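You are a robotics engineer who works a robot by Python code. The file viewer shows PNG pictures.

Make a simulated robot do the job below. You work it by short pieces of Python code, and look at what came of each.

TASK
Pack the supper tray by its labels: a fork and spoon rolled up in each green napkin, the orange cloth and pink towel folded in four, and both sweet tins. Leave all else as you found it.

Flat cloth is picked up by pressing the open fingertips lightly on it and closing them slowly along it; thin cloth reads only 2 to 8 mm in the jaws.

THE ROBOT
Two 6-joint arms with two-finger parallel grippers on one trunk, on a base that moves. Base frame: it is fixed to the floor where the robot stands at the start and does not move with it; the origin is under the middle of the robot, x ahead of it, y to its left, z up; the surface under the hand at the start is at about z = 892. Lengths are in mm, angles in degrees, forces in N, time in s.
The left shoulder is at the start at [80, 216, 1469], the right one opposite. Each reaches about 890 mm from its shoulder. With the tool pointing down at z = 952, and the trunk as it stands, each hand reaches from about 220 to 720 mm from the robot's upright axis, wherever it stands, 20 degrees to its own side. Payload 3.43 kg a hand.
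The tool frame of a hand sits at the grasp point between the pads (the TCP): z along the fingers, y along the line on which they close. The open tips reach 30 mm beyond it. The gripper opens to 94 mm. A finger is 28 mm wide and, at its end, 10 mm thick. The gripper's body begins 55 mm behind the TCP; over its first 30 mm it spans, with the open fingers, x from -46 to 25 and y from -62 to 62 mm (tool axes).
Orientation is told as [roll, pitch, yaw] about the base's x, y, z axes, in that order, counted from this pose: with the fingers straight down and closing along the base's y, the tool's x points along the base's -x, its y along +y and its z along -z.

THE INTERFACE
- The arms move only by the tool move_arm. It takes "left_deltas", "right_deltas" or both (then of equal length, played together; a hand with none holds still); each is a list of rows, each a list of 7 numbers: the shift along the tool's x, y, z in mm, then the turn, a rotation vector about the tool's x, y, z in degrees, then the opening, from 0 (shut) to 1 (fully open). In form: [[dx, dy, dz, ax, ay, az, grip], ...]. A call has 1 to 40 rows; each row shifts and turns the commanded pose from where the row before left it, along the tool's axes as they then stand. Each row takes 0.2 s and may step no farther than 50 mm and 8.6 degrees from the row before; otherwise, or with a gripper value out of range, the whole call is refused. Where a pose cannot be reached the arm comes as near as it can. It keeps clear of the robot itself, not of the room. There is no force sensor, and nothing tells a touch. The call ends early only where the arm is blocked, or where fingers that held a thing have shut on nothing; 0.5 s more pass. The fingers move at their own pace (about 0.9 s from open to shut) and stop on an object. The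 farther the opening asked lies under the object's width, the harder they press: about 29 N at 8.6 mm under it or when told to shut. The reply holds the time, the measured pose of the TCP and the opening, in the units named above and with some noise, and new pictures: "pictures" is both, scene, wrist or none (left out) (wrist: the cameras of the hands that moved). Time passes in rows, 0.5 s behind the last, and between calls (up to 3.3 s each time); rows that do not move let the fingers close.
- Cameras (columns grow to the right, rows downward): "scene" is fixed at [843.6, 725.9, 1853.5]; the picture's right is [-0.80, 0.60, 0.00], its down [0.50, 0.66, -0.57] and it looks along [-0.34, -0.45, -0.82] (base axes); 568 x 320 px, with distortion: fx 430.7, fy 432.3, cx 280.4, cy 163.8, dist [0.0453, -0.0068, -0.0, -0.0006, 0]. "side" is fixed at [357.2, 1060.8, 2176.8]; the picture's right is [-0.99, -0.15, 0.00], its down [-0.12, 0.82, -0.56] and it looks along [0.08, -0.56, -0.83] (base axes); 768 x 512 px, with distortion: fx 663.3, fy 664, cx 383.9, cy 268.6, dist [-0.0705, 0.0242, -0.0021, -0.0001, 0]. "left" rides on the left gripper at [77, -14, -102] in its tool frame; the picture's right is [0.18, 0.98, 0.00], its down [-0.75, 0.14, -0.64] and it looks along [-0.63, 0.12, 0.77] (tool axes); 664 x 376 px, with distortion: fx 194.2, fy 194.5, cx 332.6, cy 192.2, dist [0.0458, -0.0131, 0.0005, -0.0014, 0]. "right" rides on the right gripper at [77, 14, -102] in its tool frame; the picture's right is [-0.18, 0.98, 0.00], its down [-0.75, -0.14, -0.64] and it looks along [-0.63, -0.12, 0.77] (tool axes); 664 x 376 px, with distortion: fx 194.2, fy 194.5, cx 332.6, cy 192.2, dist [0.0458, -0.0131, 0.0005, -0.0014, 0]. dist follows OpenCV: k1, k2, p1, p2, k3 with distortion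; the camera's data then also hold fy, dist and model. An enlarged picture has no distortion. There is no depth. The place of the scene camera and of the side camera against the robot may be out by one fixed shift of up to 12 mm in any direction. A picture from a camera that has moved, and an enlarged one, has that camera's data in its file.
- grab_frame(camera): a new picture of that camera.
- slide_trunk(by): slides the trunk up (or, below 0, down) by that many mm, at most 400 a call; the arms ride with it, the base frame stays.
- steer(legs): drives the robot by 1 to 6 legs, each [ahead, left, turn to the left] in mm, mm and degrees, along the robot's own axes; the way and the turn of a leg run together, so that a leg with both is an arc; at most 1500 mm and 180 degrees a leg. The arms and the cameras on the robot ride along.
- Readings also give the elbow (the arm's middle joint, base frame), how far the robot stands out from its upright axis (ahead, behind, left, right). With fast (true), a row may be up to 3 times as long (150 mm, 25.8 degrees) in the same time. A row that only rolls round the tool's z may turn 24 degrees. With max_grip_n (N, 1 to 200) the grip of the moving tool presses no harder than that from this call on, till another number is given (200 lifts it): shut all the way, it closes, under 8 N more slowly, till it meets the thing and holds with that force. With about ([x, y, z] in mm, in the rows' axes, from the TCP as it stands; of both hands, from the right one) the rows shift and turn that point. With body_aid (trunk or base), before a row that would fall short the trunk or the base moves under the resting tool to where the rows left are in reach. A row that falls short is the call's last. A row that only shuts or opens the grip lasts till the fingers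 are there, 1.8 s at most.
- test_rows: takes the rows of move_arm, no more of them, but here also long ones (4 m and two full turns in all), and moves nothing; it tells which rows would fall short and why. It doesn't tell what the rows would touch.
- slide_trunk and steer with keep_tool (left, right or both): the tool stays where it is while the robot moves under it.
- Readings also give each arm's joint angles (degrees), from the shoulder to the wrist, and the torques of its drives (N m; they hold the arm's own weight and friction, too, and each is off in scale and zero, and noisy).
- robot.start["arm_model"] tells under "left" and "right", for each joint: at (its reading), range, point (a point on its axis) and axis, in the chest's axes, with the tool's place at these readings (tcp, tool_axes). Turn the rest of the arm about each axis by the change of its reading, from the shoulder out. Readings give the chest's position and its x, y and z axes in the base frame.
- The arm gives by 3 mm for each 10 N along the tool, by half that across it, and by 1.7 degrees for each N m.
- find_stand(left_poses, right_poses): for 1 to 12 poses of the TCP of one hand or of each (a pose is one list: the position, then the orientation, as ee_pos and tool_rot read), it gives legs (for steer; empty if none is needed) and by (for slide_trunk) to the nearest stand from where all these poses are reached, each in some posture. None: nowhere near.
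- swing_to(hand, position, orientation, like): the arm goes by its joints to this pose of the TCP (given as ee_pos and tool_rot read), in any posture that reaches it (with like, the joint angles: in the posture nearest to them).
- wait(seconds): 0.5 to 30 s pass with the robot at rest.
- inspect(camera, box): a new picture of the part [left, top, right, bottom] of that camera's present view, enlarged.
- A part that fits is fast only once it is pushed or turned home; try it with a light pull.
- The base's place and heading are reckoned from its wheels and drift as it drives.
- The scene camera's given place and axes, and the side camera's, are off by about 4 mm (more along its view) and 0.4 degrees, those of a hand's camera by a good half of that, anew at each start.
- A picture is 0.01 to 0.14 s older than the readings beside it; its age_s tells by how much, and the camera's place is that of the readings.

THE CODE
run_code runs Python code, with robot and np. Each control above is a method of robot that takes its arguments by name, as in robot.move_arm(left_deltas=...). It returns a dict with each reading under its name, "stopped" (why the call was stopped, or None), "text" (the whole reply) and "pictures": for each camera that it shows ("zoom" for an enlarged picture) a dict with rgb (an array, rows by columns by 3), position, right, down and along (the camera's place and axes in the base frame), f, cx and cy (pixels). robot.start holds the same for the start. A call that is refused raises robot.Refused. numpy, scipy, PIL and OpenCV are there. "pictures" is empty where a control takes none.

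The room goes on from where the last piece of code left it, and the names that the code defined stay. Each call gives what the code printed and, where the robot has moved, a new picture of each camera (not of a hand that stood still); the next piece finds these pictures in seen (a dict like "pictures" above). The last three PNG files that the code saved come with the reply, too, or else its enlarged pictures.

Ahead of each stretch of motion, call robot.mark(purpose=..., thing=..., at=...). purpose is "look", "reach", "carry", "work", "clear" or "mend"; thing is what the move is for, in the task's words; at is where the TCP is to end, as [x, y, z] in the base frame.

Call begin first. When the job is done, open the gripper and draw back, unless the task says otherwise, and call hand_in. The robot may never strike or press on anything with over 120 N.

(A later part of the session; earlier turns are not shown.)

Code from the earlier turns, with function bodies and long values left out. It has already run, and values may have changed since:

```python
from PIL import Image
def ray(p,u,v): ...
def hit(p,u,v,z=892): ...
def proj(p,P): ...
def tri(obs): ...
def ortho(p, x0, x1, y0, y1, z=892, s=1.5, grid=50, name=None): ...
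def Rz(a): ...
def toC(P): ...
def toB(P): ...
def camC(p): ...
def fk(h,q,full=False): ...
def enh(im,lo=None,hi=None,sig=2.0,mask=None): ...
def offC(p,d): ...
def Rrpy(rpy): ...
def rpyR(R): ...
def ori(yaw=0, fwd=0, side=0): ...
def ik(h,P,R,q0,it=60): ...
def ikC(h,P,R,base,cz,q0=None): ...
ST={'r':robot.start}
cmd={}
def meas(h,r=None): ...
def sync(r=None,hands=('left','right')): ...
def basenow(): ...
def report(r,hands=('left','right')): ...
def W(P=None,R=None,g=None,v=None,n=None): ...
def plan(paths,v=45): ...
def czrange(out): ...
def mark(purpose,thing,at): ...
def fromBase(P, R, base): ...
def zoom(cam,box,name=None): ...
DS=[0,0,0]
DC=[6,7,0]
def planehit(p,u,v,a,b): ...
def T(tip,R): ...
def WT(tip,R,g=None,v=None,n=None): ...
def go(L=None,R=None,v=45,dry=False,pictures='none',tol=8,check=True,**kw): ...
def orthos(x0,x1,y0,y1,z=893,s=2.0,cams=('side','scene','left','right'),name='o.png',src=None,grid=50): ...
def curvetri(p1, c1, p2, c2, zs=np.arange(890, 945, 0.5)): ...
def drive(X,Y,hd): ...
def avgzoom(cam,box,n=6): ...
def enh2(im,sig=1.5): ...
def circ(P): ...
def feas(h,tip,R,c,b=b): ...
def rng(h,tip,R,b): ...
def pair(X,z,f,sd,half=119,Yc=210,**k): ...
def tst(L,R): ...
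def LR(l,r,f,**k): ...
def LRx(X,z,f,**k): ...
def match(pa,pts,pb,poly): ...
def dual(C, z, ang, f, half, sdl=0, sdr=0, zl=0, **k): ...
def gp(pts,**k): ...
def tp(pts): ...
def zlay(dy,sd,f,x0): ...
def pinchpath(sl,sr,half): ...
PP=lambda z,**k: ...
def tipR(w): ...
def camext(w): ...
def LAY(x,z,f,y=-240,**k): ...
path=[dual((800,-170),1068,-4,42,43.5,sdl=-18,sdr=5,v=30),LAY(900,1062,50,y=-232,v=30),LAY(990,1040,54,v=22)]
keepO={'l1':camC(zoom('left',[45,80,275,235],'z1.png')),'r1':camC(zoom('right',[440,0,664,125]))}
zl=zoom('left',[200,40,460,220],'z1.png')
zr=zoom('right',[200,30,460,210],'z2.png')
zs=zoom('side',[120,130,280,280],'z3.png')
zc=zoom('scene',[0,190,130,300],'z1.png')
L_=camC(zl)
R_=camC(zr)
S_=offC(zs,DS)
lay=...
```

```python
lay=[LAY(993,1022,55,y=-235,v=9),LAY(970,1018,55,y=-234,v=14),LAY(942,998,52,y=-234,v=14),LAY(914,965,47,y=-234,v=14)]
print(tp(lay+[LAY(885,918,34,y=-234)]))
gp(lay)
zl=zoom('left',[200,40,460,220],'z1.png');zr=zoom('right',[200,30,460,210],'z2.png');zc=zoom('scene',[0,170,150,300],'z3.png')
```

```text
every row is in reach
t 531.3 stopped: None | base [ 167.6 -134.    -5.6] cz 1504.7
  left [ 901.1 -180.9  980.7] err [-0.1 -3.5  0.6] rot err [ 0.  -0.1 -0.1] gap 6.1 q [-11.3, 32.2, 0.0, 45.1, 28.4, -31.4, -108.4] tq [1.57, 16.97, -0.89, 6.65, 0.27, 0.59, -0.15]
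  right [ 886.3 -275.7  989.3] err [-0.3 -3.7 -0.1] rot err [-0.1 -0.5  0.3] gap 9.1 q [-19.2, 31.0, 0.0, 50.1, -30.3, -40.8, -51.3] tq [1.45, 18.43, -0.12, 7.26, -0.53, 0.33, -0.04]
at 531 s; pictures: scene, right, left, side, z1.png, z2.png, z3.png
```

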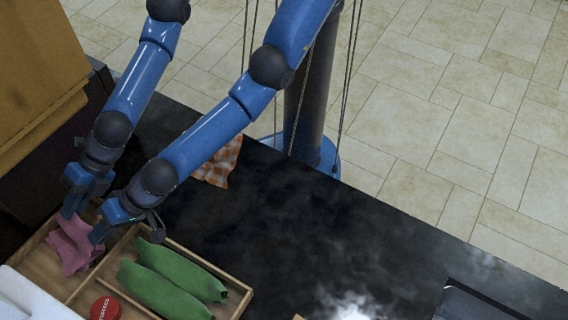

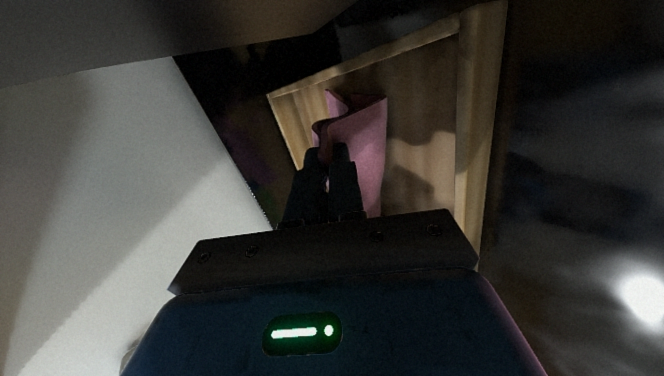

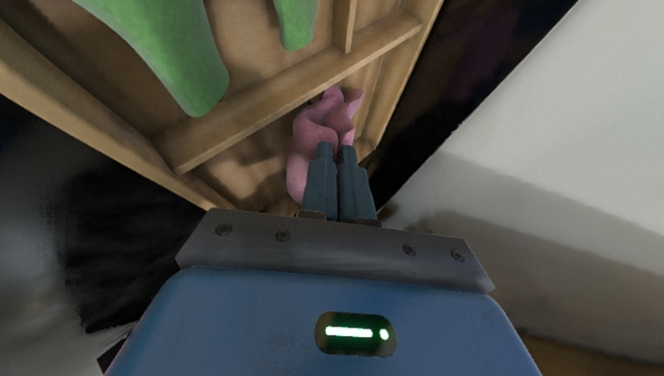

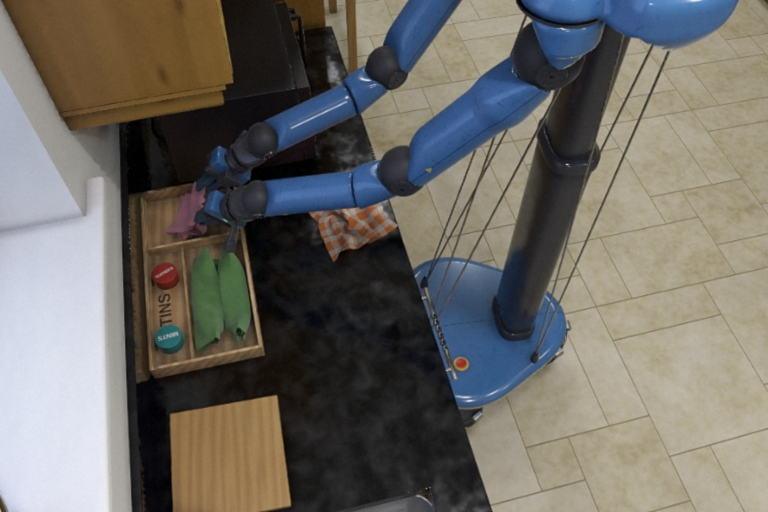

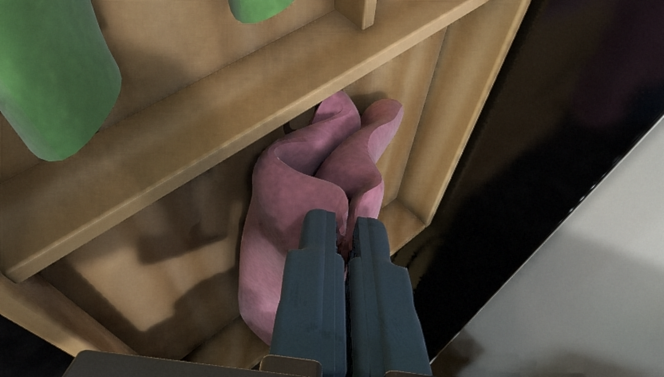

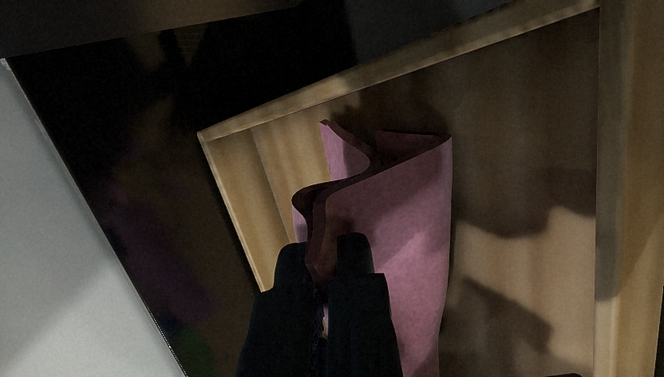

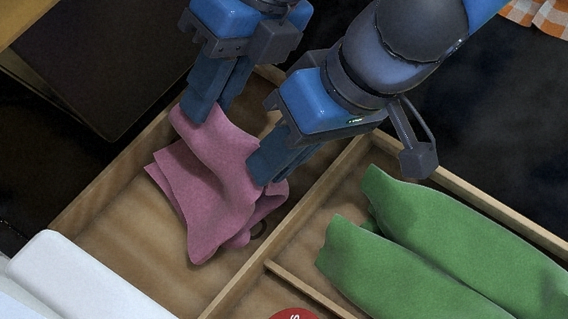

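```python
L_=camC(zl);R_=camC(zr);C_=offC(zc,DC)
print('near crease',hit(L_,338,95,903),tri([(L_,338,95),(C_,240,243)]))
print('far crease',tri([(L_,395,103),(C_,195,260)]))
print('near open',hit(R_,378,131,901),'knee',hit(R_,451,138,903))
print('far open',hit(R_,322,122,905),tri([(R_,322,122),(C_,144,168)]),tri([(R_,322,122),(C_,153,153)]))
print('walls',hit(R_,200,134,930),hit(R_,598,8,930),hit(R_,595,300,930),hit(L_,15,270,930))
```

```text
near crease [ 975.1 -194.6  903. ] (array([ 979. , -202.4,  899.6]), [2.8, 2.8])
far crease (array([1013. , -219.4,  908.4]), [3.8, 3.8])
near open [ 941.6 -316.4  901. ] knee [ 900.8 -308.8  903. ]
far open [ 975.2 -326.2  905. ] (array([ 970.7, -328.6,  911. ]), [3.0, 3.0]) (array([ 956.9, -328. ,  920.5]), [1.5, 1.5])
walls [1065.8 -338.8  930. ] [ 837.5 -334.9  930. ] [ 836.2 -261.7  930. ] [ 838.1 -158.9  930. ]
at 531 s; pictures: none, as the robot has not moved
```

```python
def LAY2(x,z,f,y=-234,zl=2,**k): return dual((x,y),z,-5,f,43.5,sdl=-19,sdr=-5,zl=zl,**k)
bb=basenow()[0]
for k,(l,r) in {'top':LAY2(1035,1038,56),'touch':LAY2(1035,1005,56),'end':LAY2(885,918,34),'end2':LAY2(875,918,30)}.items():
    print(k,rng('left',*tipR(l),bb),rng('right',*tipR(r),bb),round(camext(r)))
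    print('   right arm at 1400',ikC('right',r['P'],r['R'],bb,1400)[2].round()[[1,3,5]].tolist())
```

```text
top (1160, 1450) (1160, 1440) -358
   right arm at 1400 [[226.0, -357.0, 1400.0], [528.0, -299.0, 1204.0], [840.0, -240.0, 1167.0]]
touch (1160, 1420) (1160, 1410) -358
   right arm at 1400 [[226.0, -357.0, 1400.0], [537.0, -297.0, 1220.0], [840.0, -240.0, 1134.0]]
end (1160, 1510) (1160, 1510) -362
   right arm at 1400 [[226.0, -357.0, 1400.0], [440.0, -311.0, 1109.0], [753.0, -246.0, 1110.0]]
end2 (1160, 1510) (1160, 1510) -363
   right arm at 1400 [[226.0, -357.0, 1400.0], [443.0, -312.0, 1111.0], [756.0, -247.0, 1119.0]]
at 531 s; pictures: none, as the robot has not moved
```

```python
mark('mend','pink towel',(1010,-234,1058))
r=robot.slide_trunk(by=-120,keep_tool='both');sync(r);report(r)
for h in cmd: cmd[h][2]=0.0
gp([LAY2(940,1010,52,v=20),LAY2(985,1042,56,v=20),LAY2(1033,1040,56,v=16)])
zl=zoom('left',[200,40,460,220],'z1.png');zr=zoom('right',[200,30,460,210],'z2.png');zs=zoom('side',[110,140,250,270],'z3.png')
```

```text
t 533.8 stopped: None | base [ 167.6 -134.    -5.6] cz 1385.0
  left [ 901.6 -181.4  980.9] err [0. 0. 0.] rot err [0. 0. 0.] gap 6.1 q [-11.3, 28.9, 0.0, 72.4, 17.8, -53.7, -94.5] tq [0.96, 16.93, -0.71, 7.06, 0.29, 0.81, -0.11]
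  right [ 886.1 -275.6  989.2] err [0. 0. 0.] rot err [0. 0. 0.] gap 9.1 q [-19.2, 29.2, 0.0, 74.8, -22.1, -61.5, -64.1] tq [0.74, 17.85, -0.05, 7.99, -0.64, 0.67, 0.0]
t 536.5 stopped: None | base [ 167.6 -134.    -5.6] cz 1385.0
  left [1014.3 -179.3 1057.5] err [ 0.1 -0.4 -0.4] rot err [-0.   0.3 -0. ] gap 6.1 q [-9.8, 47.7, 0.0, 48.7, 15.9, -40.2, -96.1] tq [1.97, 21.12, -0.97, 7.27, 0.07, 1.18, -0.2]
  right [1005.5 -273.5 1054. ] err [ 0.7 -0.9 -0.7] rot err [ 0.4  0.6 -0.1] gap 9.1 q [-17.0, 51.2, 0.0, 42.6, -26.7, -43.6, -60.0] tq [2.23, 22.85, -0.2, 8.09, -0.67, 0.51, -0.05]
at 537 s; pictures: scene, right, left, side, z1.png, z2.png, z3.png
```

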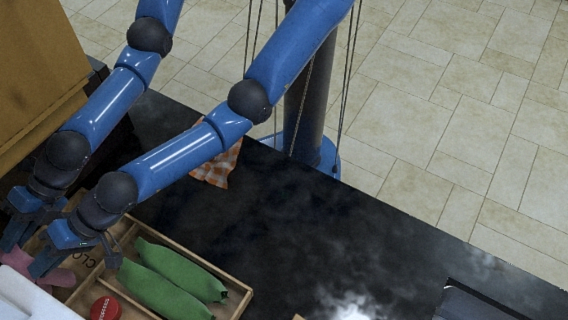

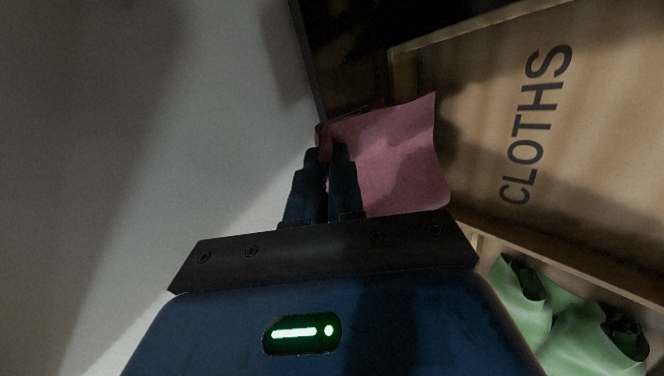

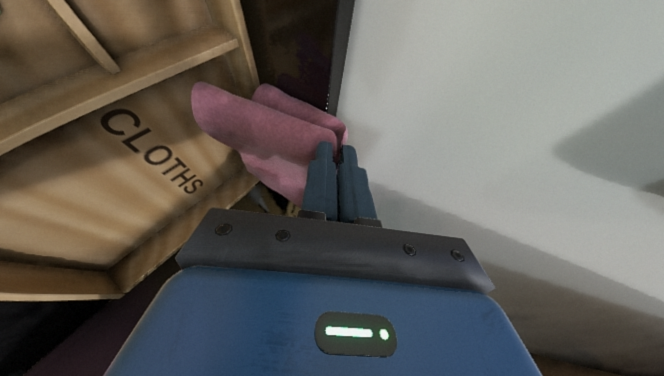

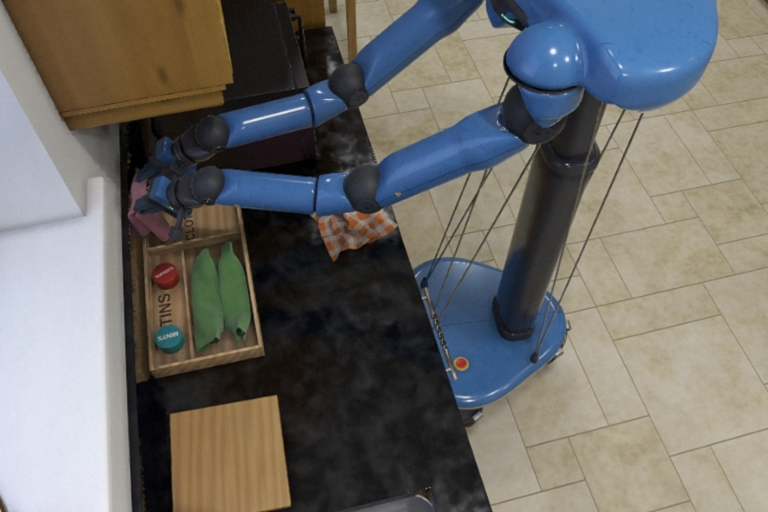

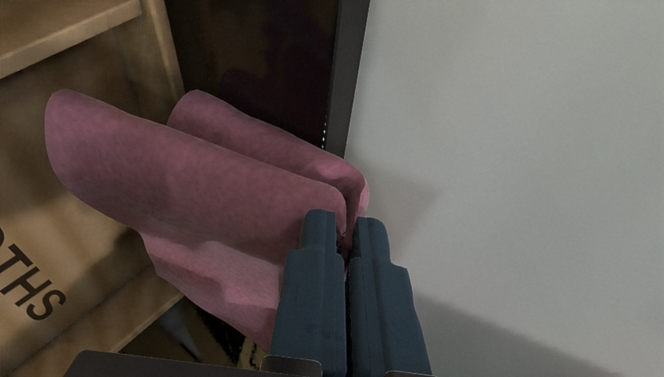

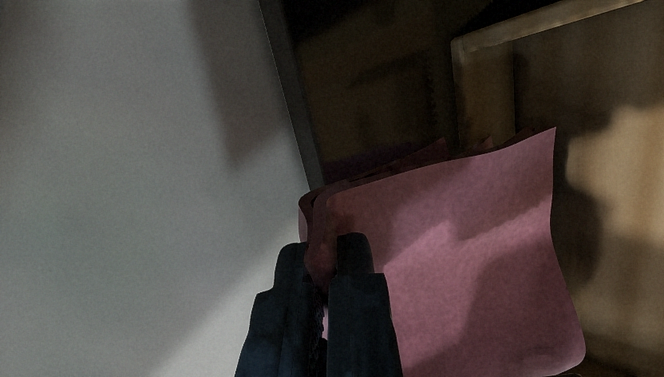

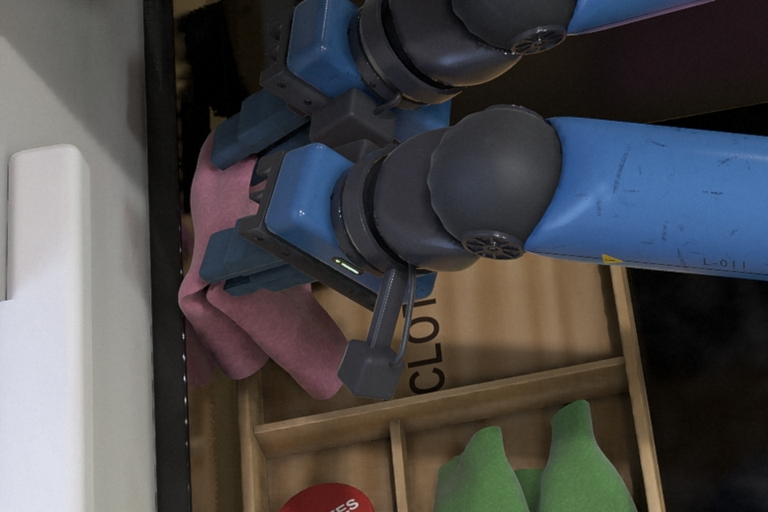

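```python
L_=camC(zl);R_=camC(zr);S_=offC(zs,DS)
print('near crease',tri([(L_,58,100),(S_,325,392)]),tri([(L_,58,100),(R_,578,362)]))
print('far crease',tri([(L_,190,96),(S_,240,373)]))
print('near open',tri([(R_,555,128),(L_,158,275)]))
```

```text
near crease (array([1020.6, -199.1,  904.7]), [2.5, 2.5]) (array([1008.6, -182. ,  922.9]), [3.7, 3.7])
far crease (array([1064.8, -202.8,  933.5]), [1.2, 1.2])
near open (array([1014.1, -300.4,  932.5]), [0.0, 0.0])
at 537 s; pictures: none, as the robot has not moved
```

```python
mark('work','pink towel',(872,-237,946))
lay=[LAY2(1033,1012,56,y=-236,v=12),LAY2(1000,1008,55,y=-237,v=14),LAY2(962,996,52,y=-237,v=14),LAY2(925,968,46,y=-237,v=14),LAY2(897,936,38,y=-237,v=12)]
gp(lay)
zl=zoom('left',[200,40,460,220],'z1.png');zr=zoom('right',[200,30,460,210],'z2.png');zc=zoom('scene',[0,170,150,300],'z3.png')
```

```text
t 541.0 stopped: None | base [ 167.6 -134.    -5.6] cz 1385.0
  left [ 883.6 -182.3  960.3] err [-0.7  0.2 -0.1] rot err [ 0.2 -0.1 -0.1] gap 6.1 q [-13.2, 29.3, 0.0, 72.0, 11.3, -61.0, -84.6] tq [1.26, 17.1, -0.7, 6.61, 0.14, 0.52, -0.12]
  right [ 874.7 -276.3  957.4] err [-0.4 -0.2 -0.2] rot err [ 0.4  0.3 -0.2] gap 9.0 q [-18.2, 31.0, 0.0, 70.2, -16.6, -66.9, -68.8] tq [1.16, 18.44, -0.04, 7.53, -0.59, 0.39, -0.02]
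at 541 s; pictures: scene, right, left, side, z1.png, z2.png, z3.png
```

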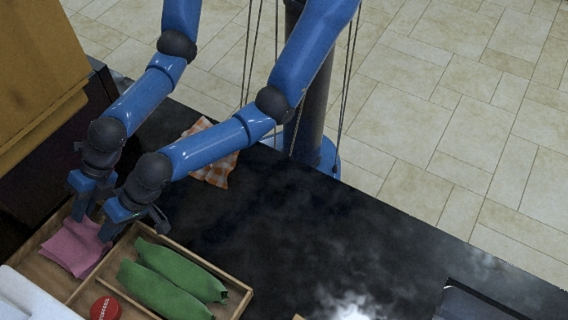

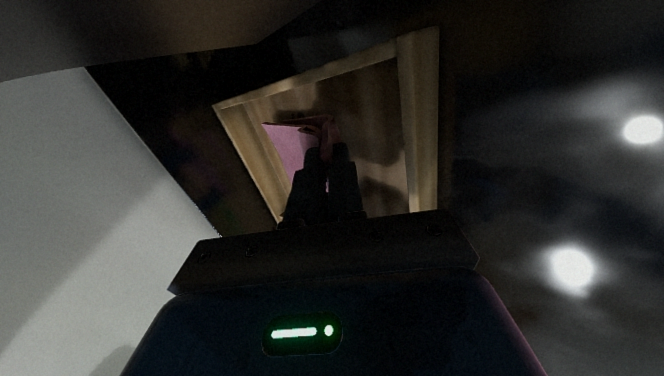

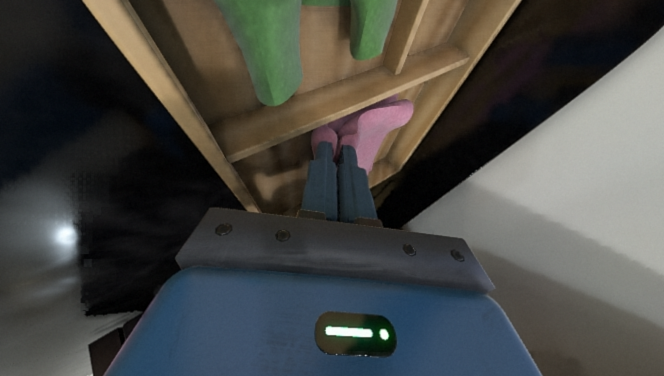

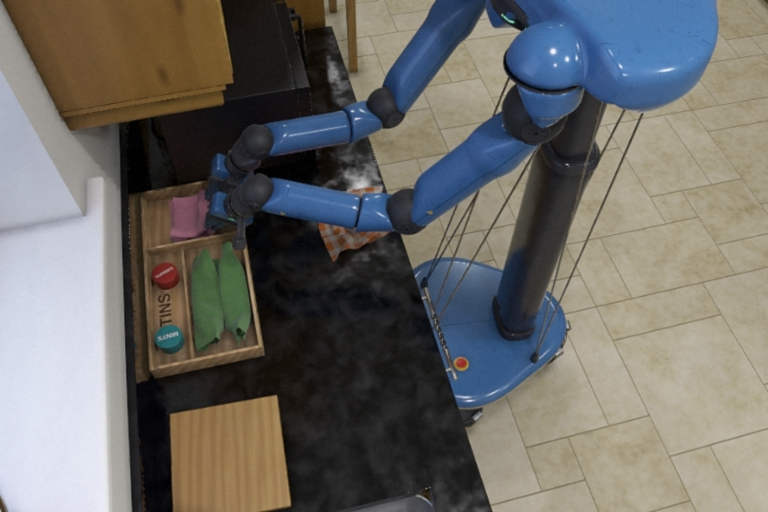

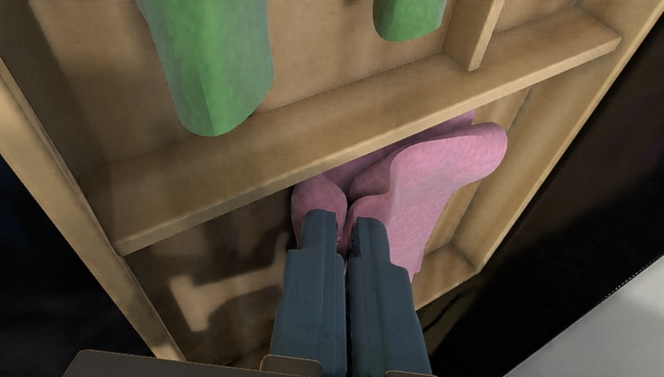

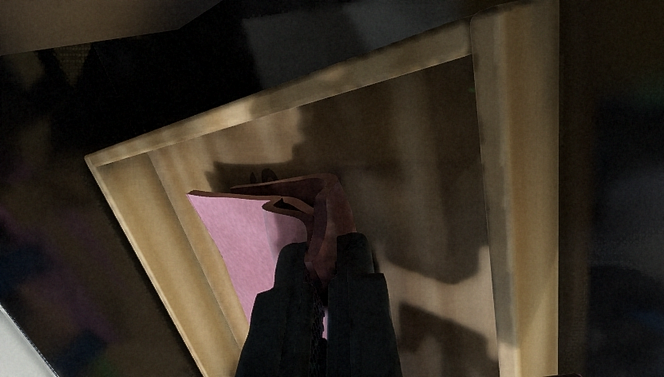

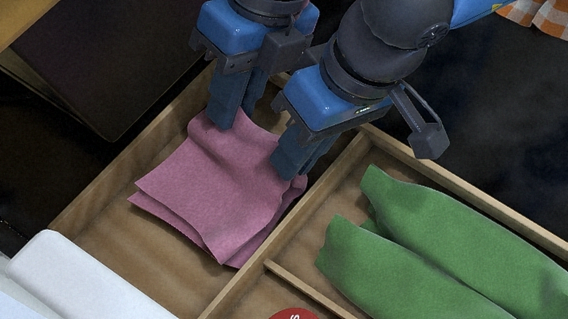

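```python
gp([LAY2(880,926,33,y=-238,v=9),LAY2(874,919,30,y=-238,zl=1,v=6)])
zl=zoom('left',[200,40,460,220],'z1.png');zr=zoom('right',[200,30,460,210],'z2.png');zc=zoom('scene',[0,170,150,300],'z3.png')
```

```text
t 542.3 stopped: None | base [ 167.6 -134.    -5.6] cz 1385.1
  left [ 863.7 -183.   945.2] err [-0.8  0.7  0.6] rot err [-0.  -0.4  0.3] gap 6.1 q [-13.4, 29.8, 0.0, 71.1, 12.1, -67.6, -82.0] tq [1.06, 15.27, -1.06, 5.17, 0.12, -0.08, -0.07]
  right [ 854.7 -277.2  943.9] err [-0.8  0.3  0. ] rot err [ 0.3  0.2 -0.3] gap 8.8 q [-17.8, 31.6, 0.0, 69.5, -13.6, -74.2, -70.8] tq [0.82, 17.66, -0.16, 6.8, -0.66, 0.24, -0.04]
at 542 s; pictures: scene, right, left, side, z1.png, z2.png, z3.png
```

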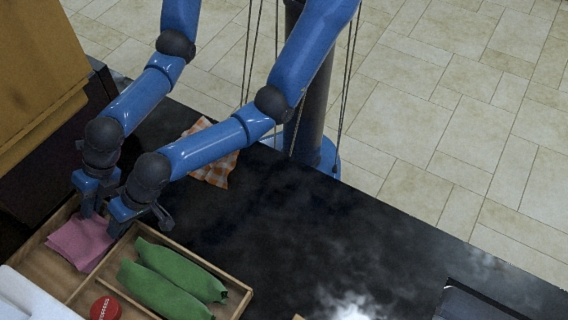

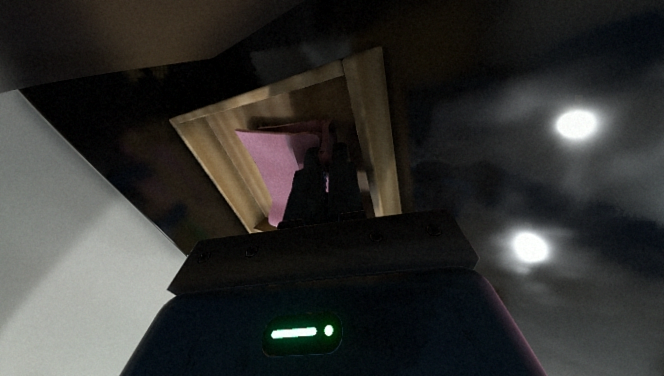

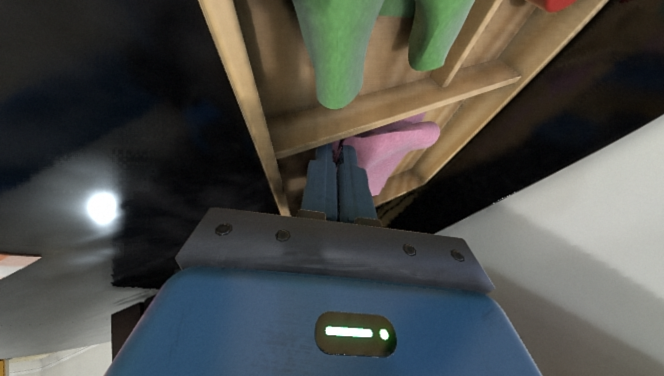

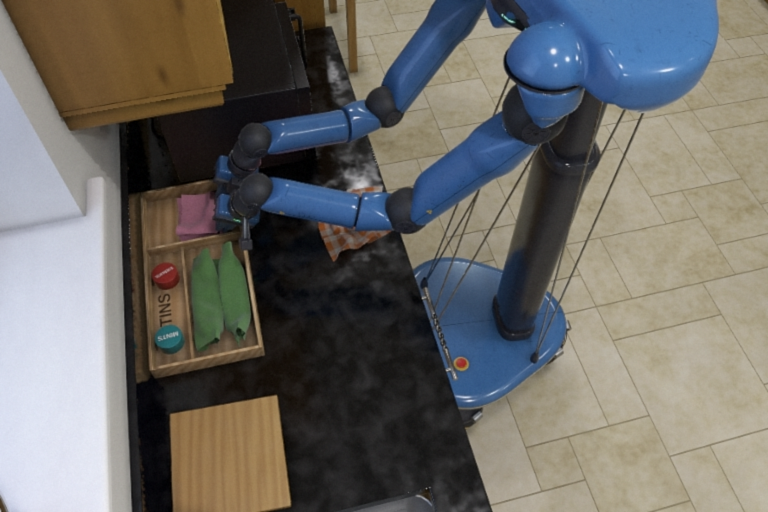

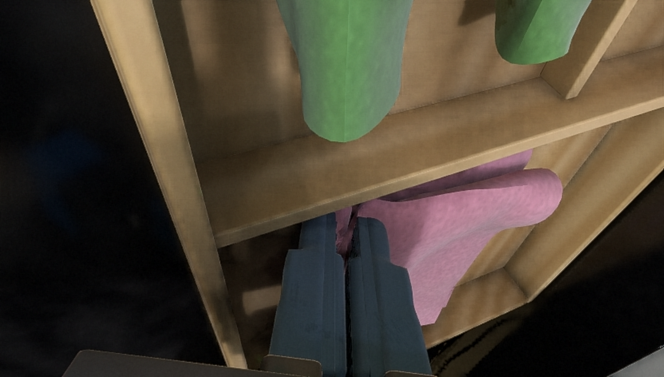

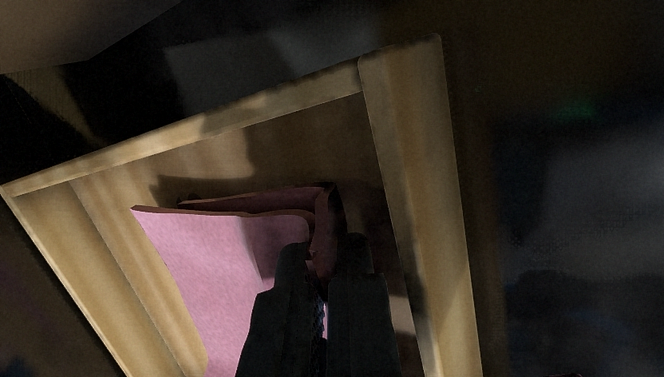

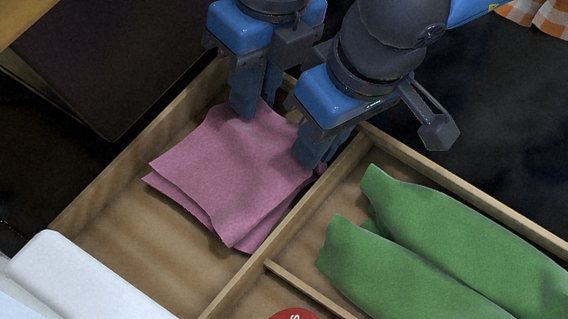

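```python
mark('clear','pink towel',(790,-215,1050))
pth=[LAY2(877,922,23,y=-238,zl=1,g=20,n=4),LAY2(868,950,22,y=-238,zl=1,g=24,v=12),dual((800,-215),1025,0,20,60,sdl=-15,sdr=-3,g=30,v=30)]
print([round(camext(p[1])) for p in pth])
gp(pth,max_grip_n=200)
orthos(820,1080,-360,-140,910,3.5,['side','scene'],'o1.png',50)
zr=zoom('right',[180,60,440,240],'z2.png')
```

```text
[-368, -368, -372]
t 546.0 stopped: None | base [ 167.6 -134.    -5.6] cz 1385.0
  left [ 789.4 -147.  1052.3] err [-0.7  0.2  0.1] rot err [0.1 0.3 0.3] gap 31.0 q [-13.8, 27.7, 0.0, 98.4, 7.7, -102.7, -69.5] tq [-0.12, 15.22, -1.02, 5.76, 0.19, 0.44, -0.07]
  right [ 790.  -273.  1053.6] err [0.3 0.4 0.4] rot err [ 0.3  0.3 -0.4] gap 28.8 q [-17.2, 31.8, 0.0, 92.9, -6.9, -105.8, -80.6] tq [-0.04, 18.51, -0.11, 6.48, -0.24, 0.25, 0.06]
at 546 s; pictures: scene, right, left, side, o1.png, z2.png
```

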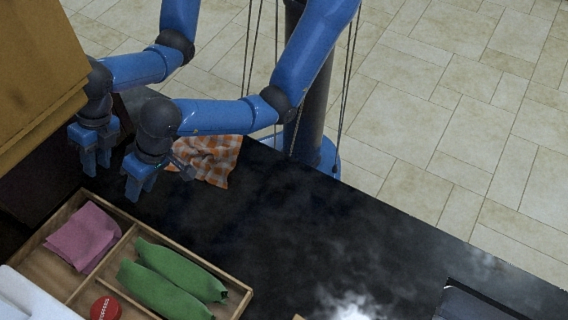

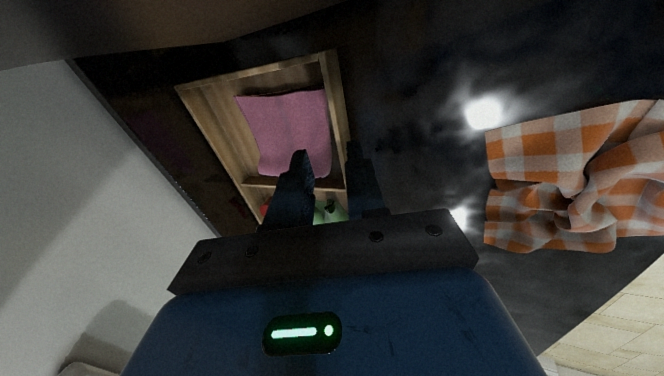

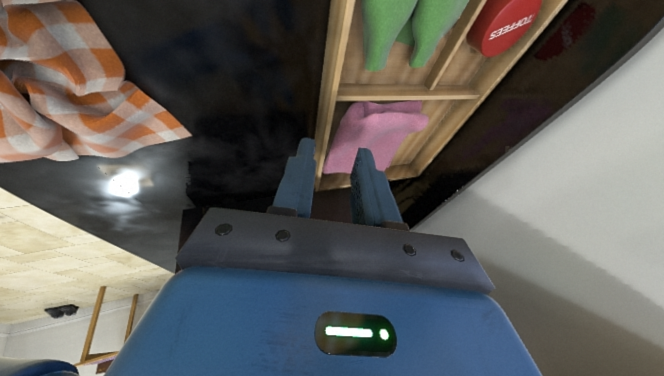

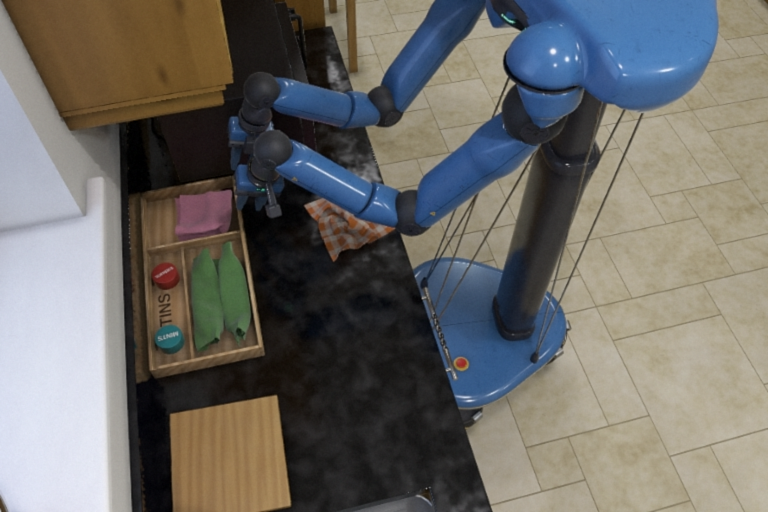

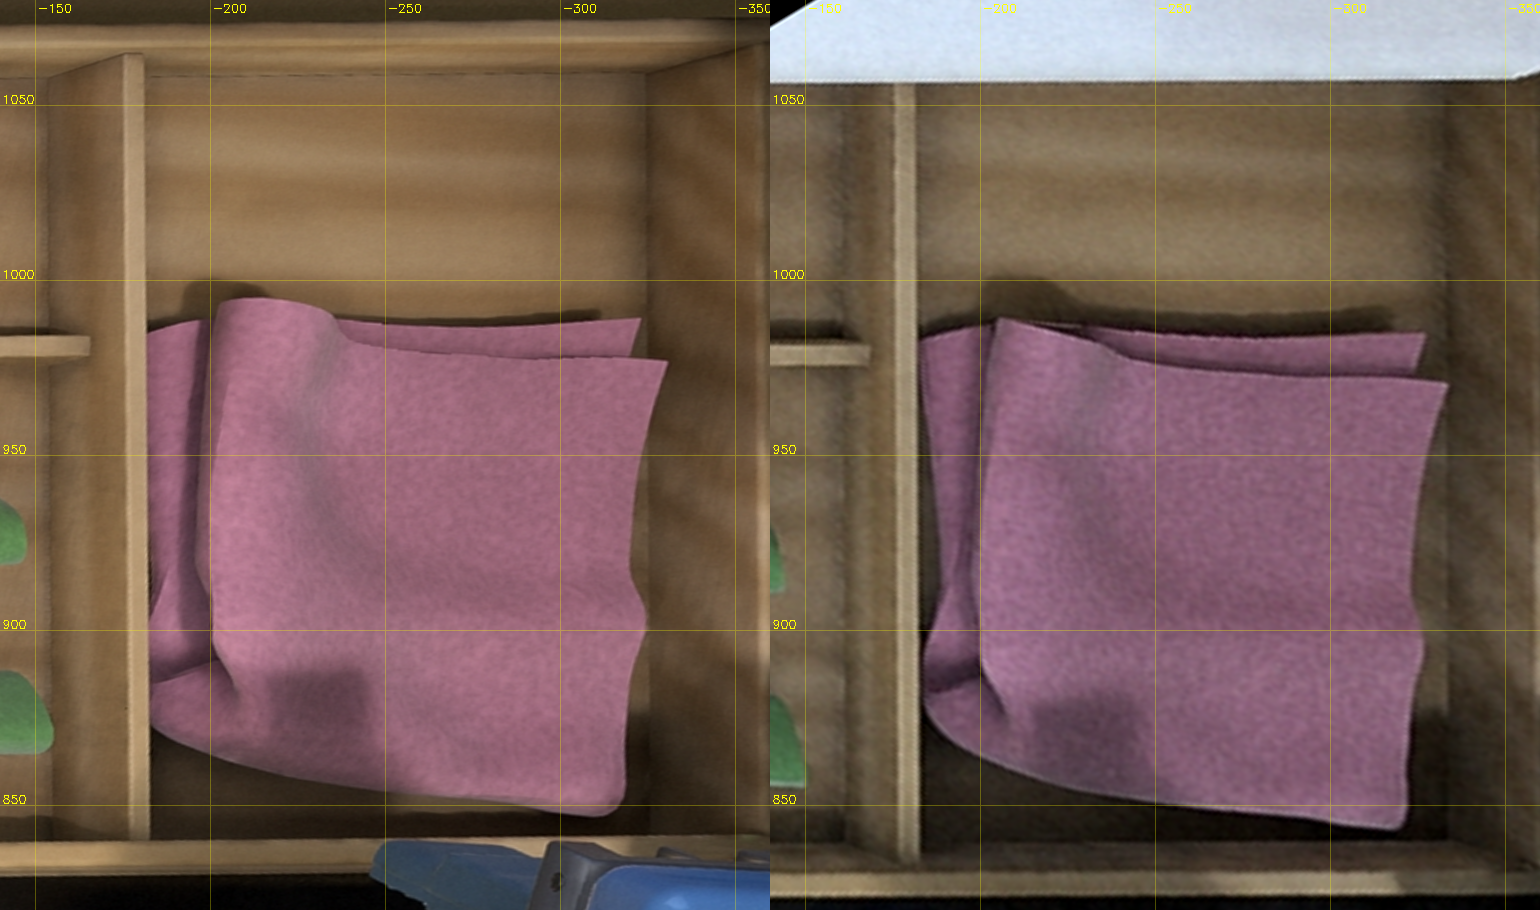

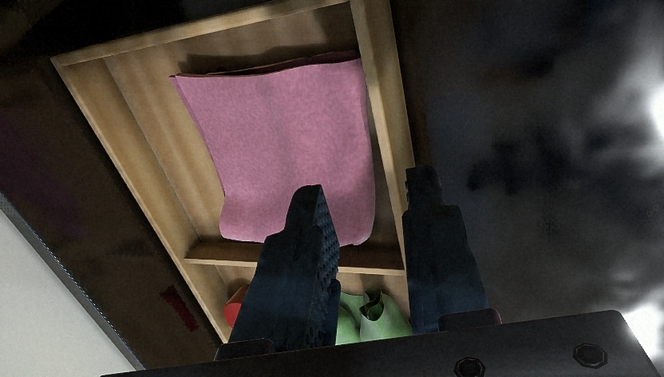

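```python
zl=zoom('left',[0,0,260,190],'z1.png');zr=zoom('right',[460,80,664,270],'z2.png');zs=zoom('side',[295,175,405,270],'z3.png');zc=zoom('scene',[150,105,260,195],'z4.png')
Image.fromarray(np.vstack([np.hstack([np.array(Image.fromarray(z['rgb']).crop((0,0,768,512))) for z in pr]) for pr in ((zl,zr),(zs,zc))])).save('m.png')
```

```text
at 546 s; pictures: z3.png, z4.png, m.png
```

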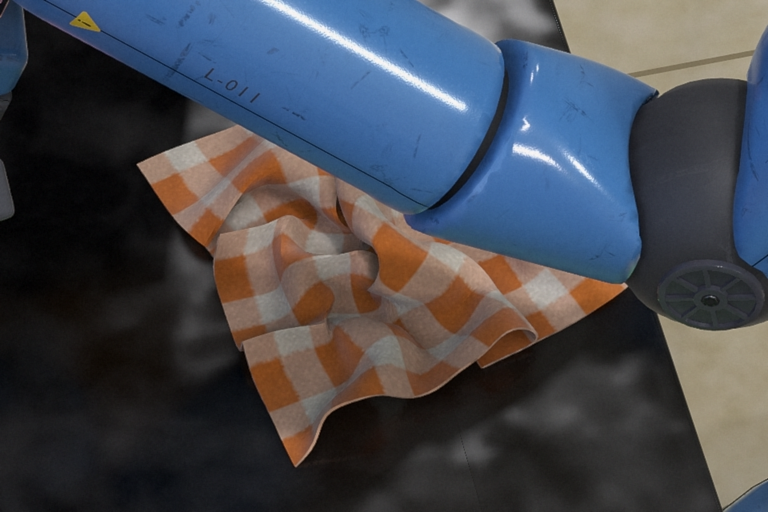

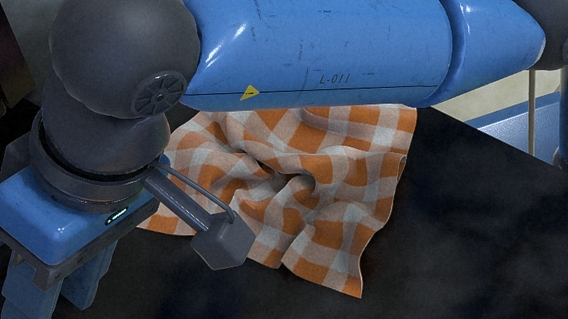

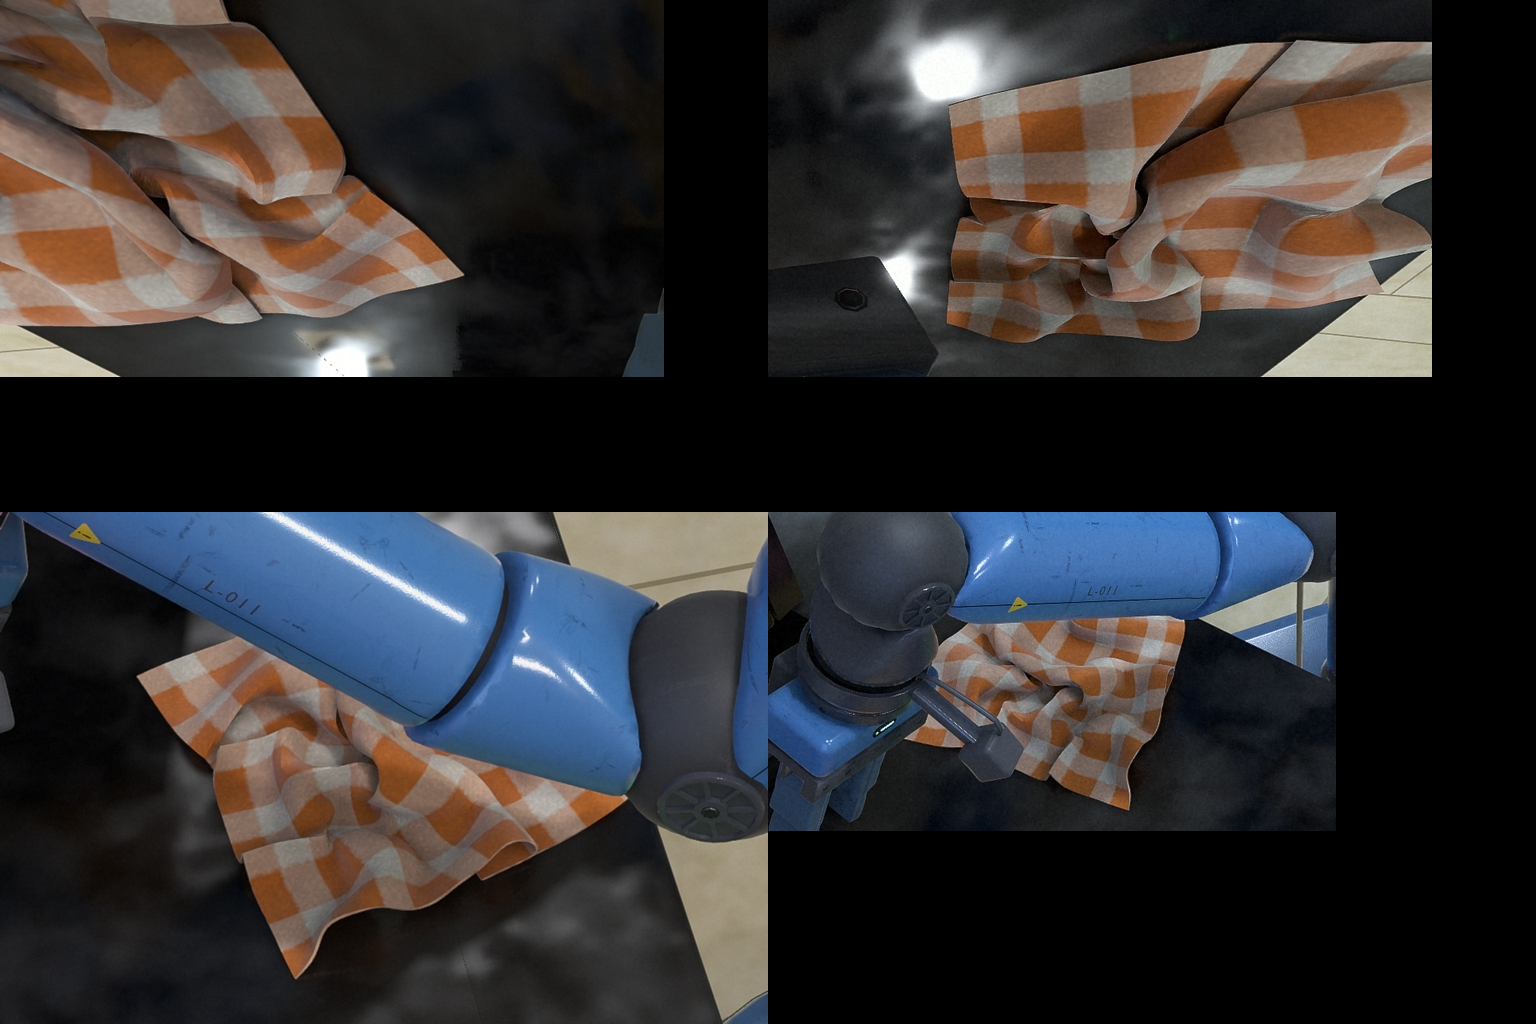

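```python
L_=camC(zl);R_=camC(zr);S_=offC(zs,DS);C_=offC(zc,DC)
print('Cc',tri([(L_,464,275),(R_,181,104)]),hit(L_,464,275,893),hit(R_,181,104,893),hit(S_,137,164,893))
print('B',tri([(S_,296,467),(C_,361,298)]),tri([(R_,180,324),(S_,296,467)]),hit(R_,180,324,893),hit(keepO['l1'],457,31,893))
print('B left edge');match(S_,[(312,448),(325,418),(345,404),(380,396),(420,398),(450,378)],C_,[(361,298),(363,280),(359,266),(365,246),(388,222),(394,195),(405,160)])
print('B far edge');match(S_,[(282,440),(268,410),(255,380),(243,345)],C_,[(361,298),(320,284),(295,272),(281,260)])
print('Cc right edge');match(R_,[(230,93),(290,80),(360,66),(430,52),(480,44)],L_,[(464,275),(400,293),(370,300),(340,315),(290,318),(262,312)])
print('Cc far edge');match(R_,[(183,130),(187,165),(198,195)],L_,[(464,275),(425,238),(385,198),(352,176)])
orthos(560,720,-290,-20,894,5,['side','right'],'o1.png',10)
```

```text
Cc (array([ 671.5, -235.3,  891.8]), [0.5, 0.5]) [ 671.3 -234.4  893. ] [ 672.4 -235.9  893. ] [ 675.3 -237.5  893. ]
B (array([635.5, -52.5, 892.8]), [1.0, 1.0]) (array([634.9, -50.7, 894.4]), [1.3, 1.3]) [632.9 -49.  893. ] [633.7 -48.4 893. ]
B left edge
(312, 448) (array([627.6, -56.6, 897.4]), [0.0, 0.0])
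(325, 418) (array([619.8, -63.8, 907.6]), [0.0, 0.0])
(345, 404) (array([610.2, -66.4, 911.4]), [0.0, 0.0])
(380, 396) (array([594.3, -68.2, 909.9]), [0.1, 0.1])
(420, 398) (array([575.6, -74.3, 894.2]), [0.1, 0.1])
(450, 378) (array([561.4, -75.5, 903.2]), [0.0, 0.0])
B far edge
(282, 440) (array([639.8, -62.1, 899.7]), [0.1, 0.1])
(268, 410) (array([642.7, -79.7, 899.4]), [0.0, 0.0])
(255, 380) (array([645.5, -94.7, 902.8]), [0.0, 0.0])
(243, 345) (array([ 647.7, -108.4,  911.6]), [0.0, 0.0])
Cc right edge
(230, 93) (array([ 651.6, -240.7,  892.6]), [0.0, 0.0])
(290, 80) (array([ 629.5, -246.4,  893.9]), [0.1, 0.1])
(360, 66) (array([ 607.2, -252.2,  896.6]), [0.0, 0.0])
(430, 52) (array([ 587.7, -257. ,  898.3]), [0.1, 0.1])
(480, 44) (array([ 572.9, -258.3,  896.8]), [0.1, 0.1])
Cc far edge
(183, 130) (array([ 668.9, -221.6,  896.5]), [0.0, 0.0])
(187, 165) (array([ 662.7, -200. ,  899.2]), [0.0, 0.0])
(198, 195) (array([ 651.3, -176.4,  895.8]), [0.0, 0.0])
at 546 s; pictures: none, as the robot has not moved
```

View /workdir/runs/start0/o1.png

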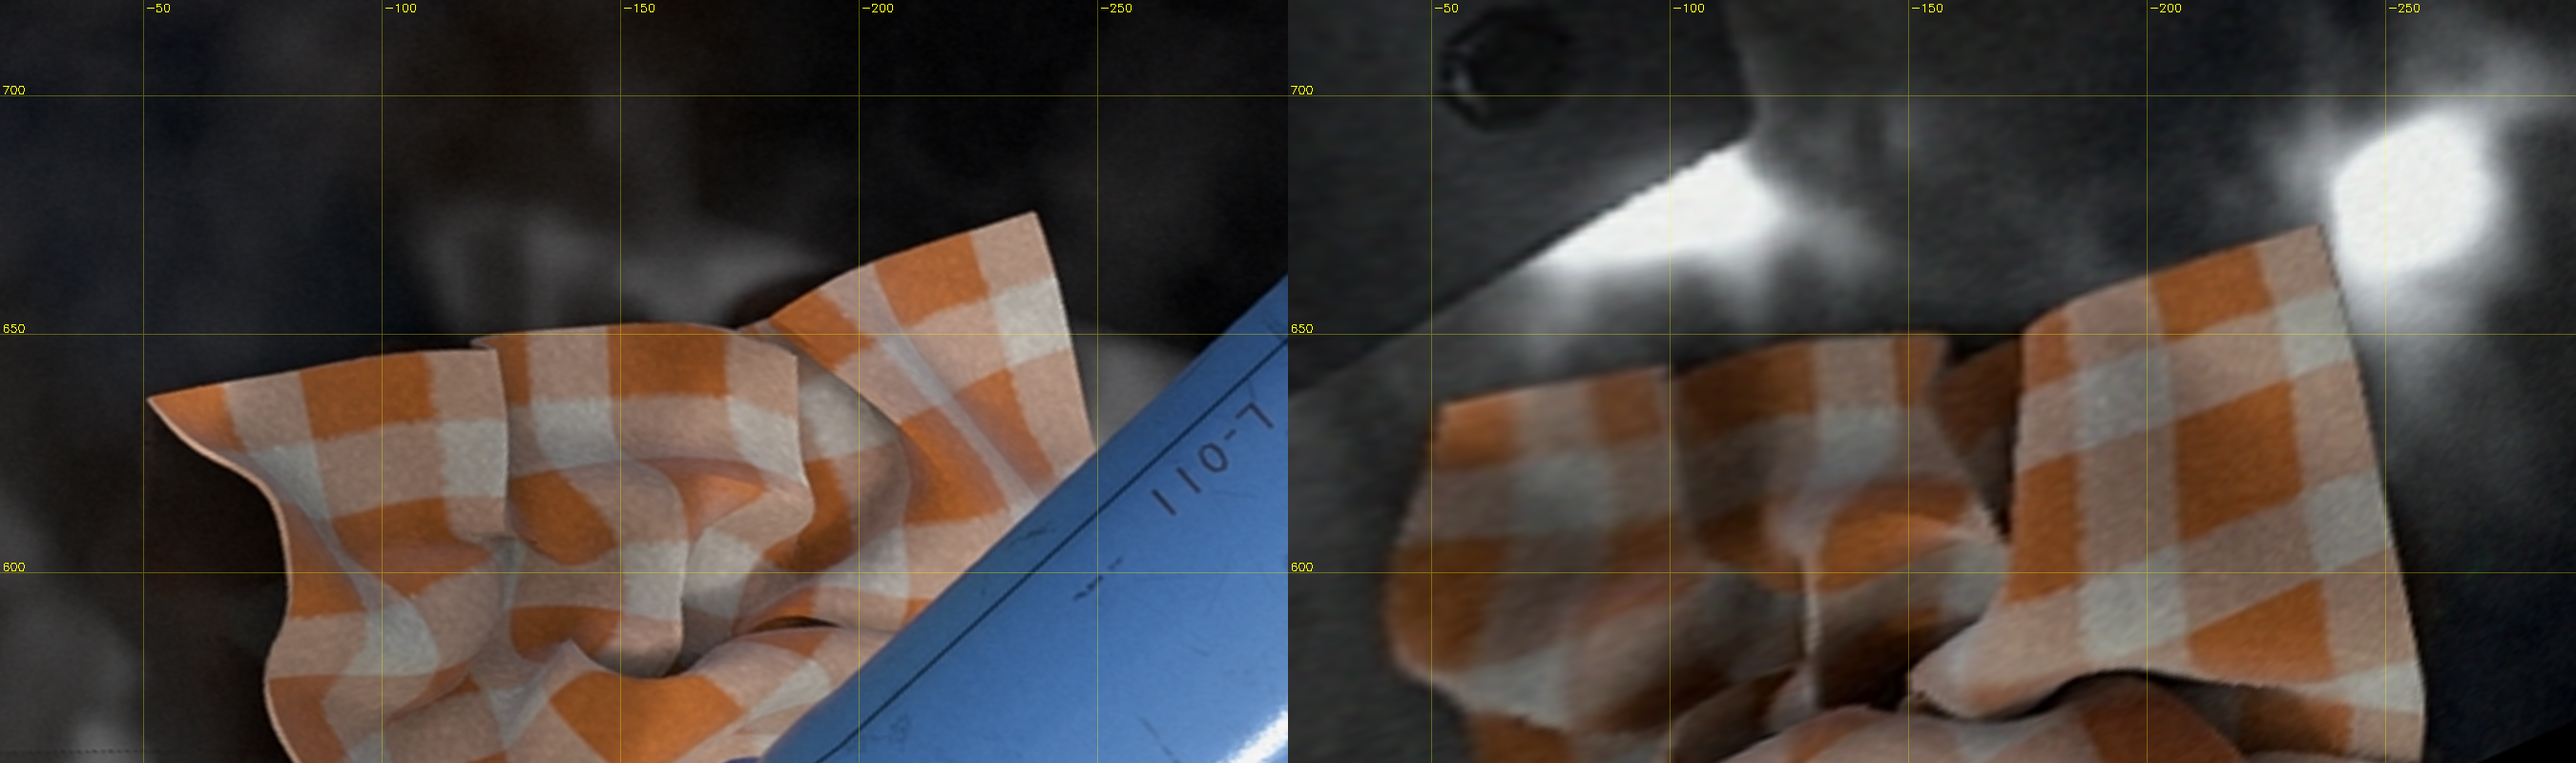

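```python
RL=Rz(11)@ori(-90);RR=Rz(15)@ori(90)
tl=np.array([615.3,-74.5,891.8]);tr=np.array([644.3,-223.3,891.8])
Lp=[WT([700,-105,990],Rz(6)@ori(-90,8,-6),g=30),WT(tl+[0,0,38],RL,g=30),WT(tl,RL,g=30,v=12)]
Rp=[WT([725,-240,990],Rz(8)@ori(90,8,0),g=30),WT(tr+[0,0,38],RR,g=30),WT(tr,RR,g=30,v=12)]
print(tst(Lp,Rp),[round(camext(w)) for w in Rp])
mark('reach','orange cloth',(630,-149,922))
go(Lp,Rp)
zl=zoom('left',[230,70,440,220],'z1.png');zr=zoom('right',[230,70,440,220],'z2.png')
```

```text
left hand would fall short: row 3, 4, 6 (row 3: joint 5 at its end (1 is at the shoulder); short by 24.0 mm and 4.0 degrees; another posture of the arm reaches the last pose; with body_aid the robot looks for a place from which the rows are in reach)
right hand would fall short: row 3, 4 (row 3: joint 5 at its end (1 is at the shoulder); short by 6.0 mm and 1.0 degrees; another posture of the arm reaches the last pose; with body_aid the robot looks for a place from which the rows are in reach) [-351, -332, -332]
left hand would fall short: row 3, 4, 6 (row 3: joint 5 at its end (1 is at the shoulder); short by 24.0 mm and 4.0 degrees; another posture of the arm reaches the last pose; with body_aid the robot looks for a place from which the rows are in reach)
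right hand would fall short: row 3, 4 (row 3: joint 5 at its end (1 is at the shoulder); short by 6.0 mm and 1.0 degrees; another posture of the arm reaches the last pose; with body_aid the robot looks for a place from which the rows are in reach) {'left': [(0, 1289, 1509), (3, 1409, 1509), (6, 1429, 1509), (9, 1389, 1509), (10, 1389, 1509)], 'right': [(0, 1329, 1509), (3, 1389, 1509), (6, 1409, 1509), (9, 1369, 1509), (10, 1369, 1509)]}
Traceback (most recent call last):
  File "code221", line 7, in <module>
    go(Lp,Rp)
    ~~^^^^^^^
  File "code19", line 19, in go
    print(tx,czrange(out));raise RuntimeError('out of reach, nothing moved')
                           ^^^^^^^^^^^^^^^^^^^^^^^^^^^^^^^^^^^^^^^^^^^^^^^^^
RuntimeError: out of reach, nothing moved
at 546 s; pictures: scene, side
```

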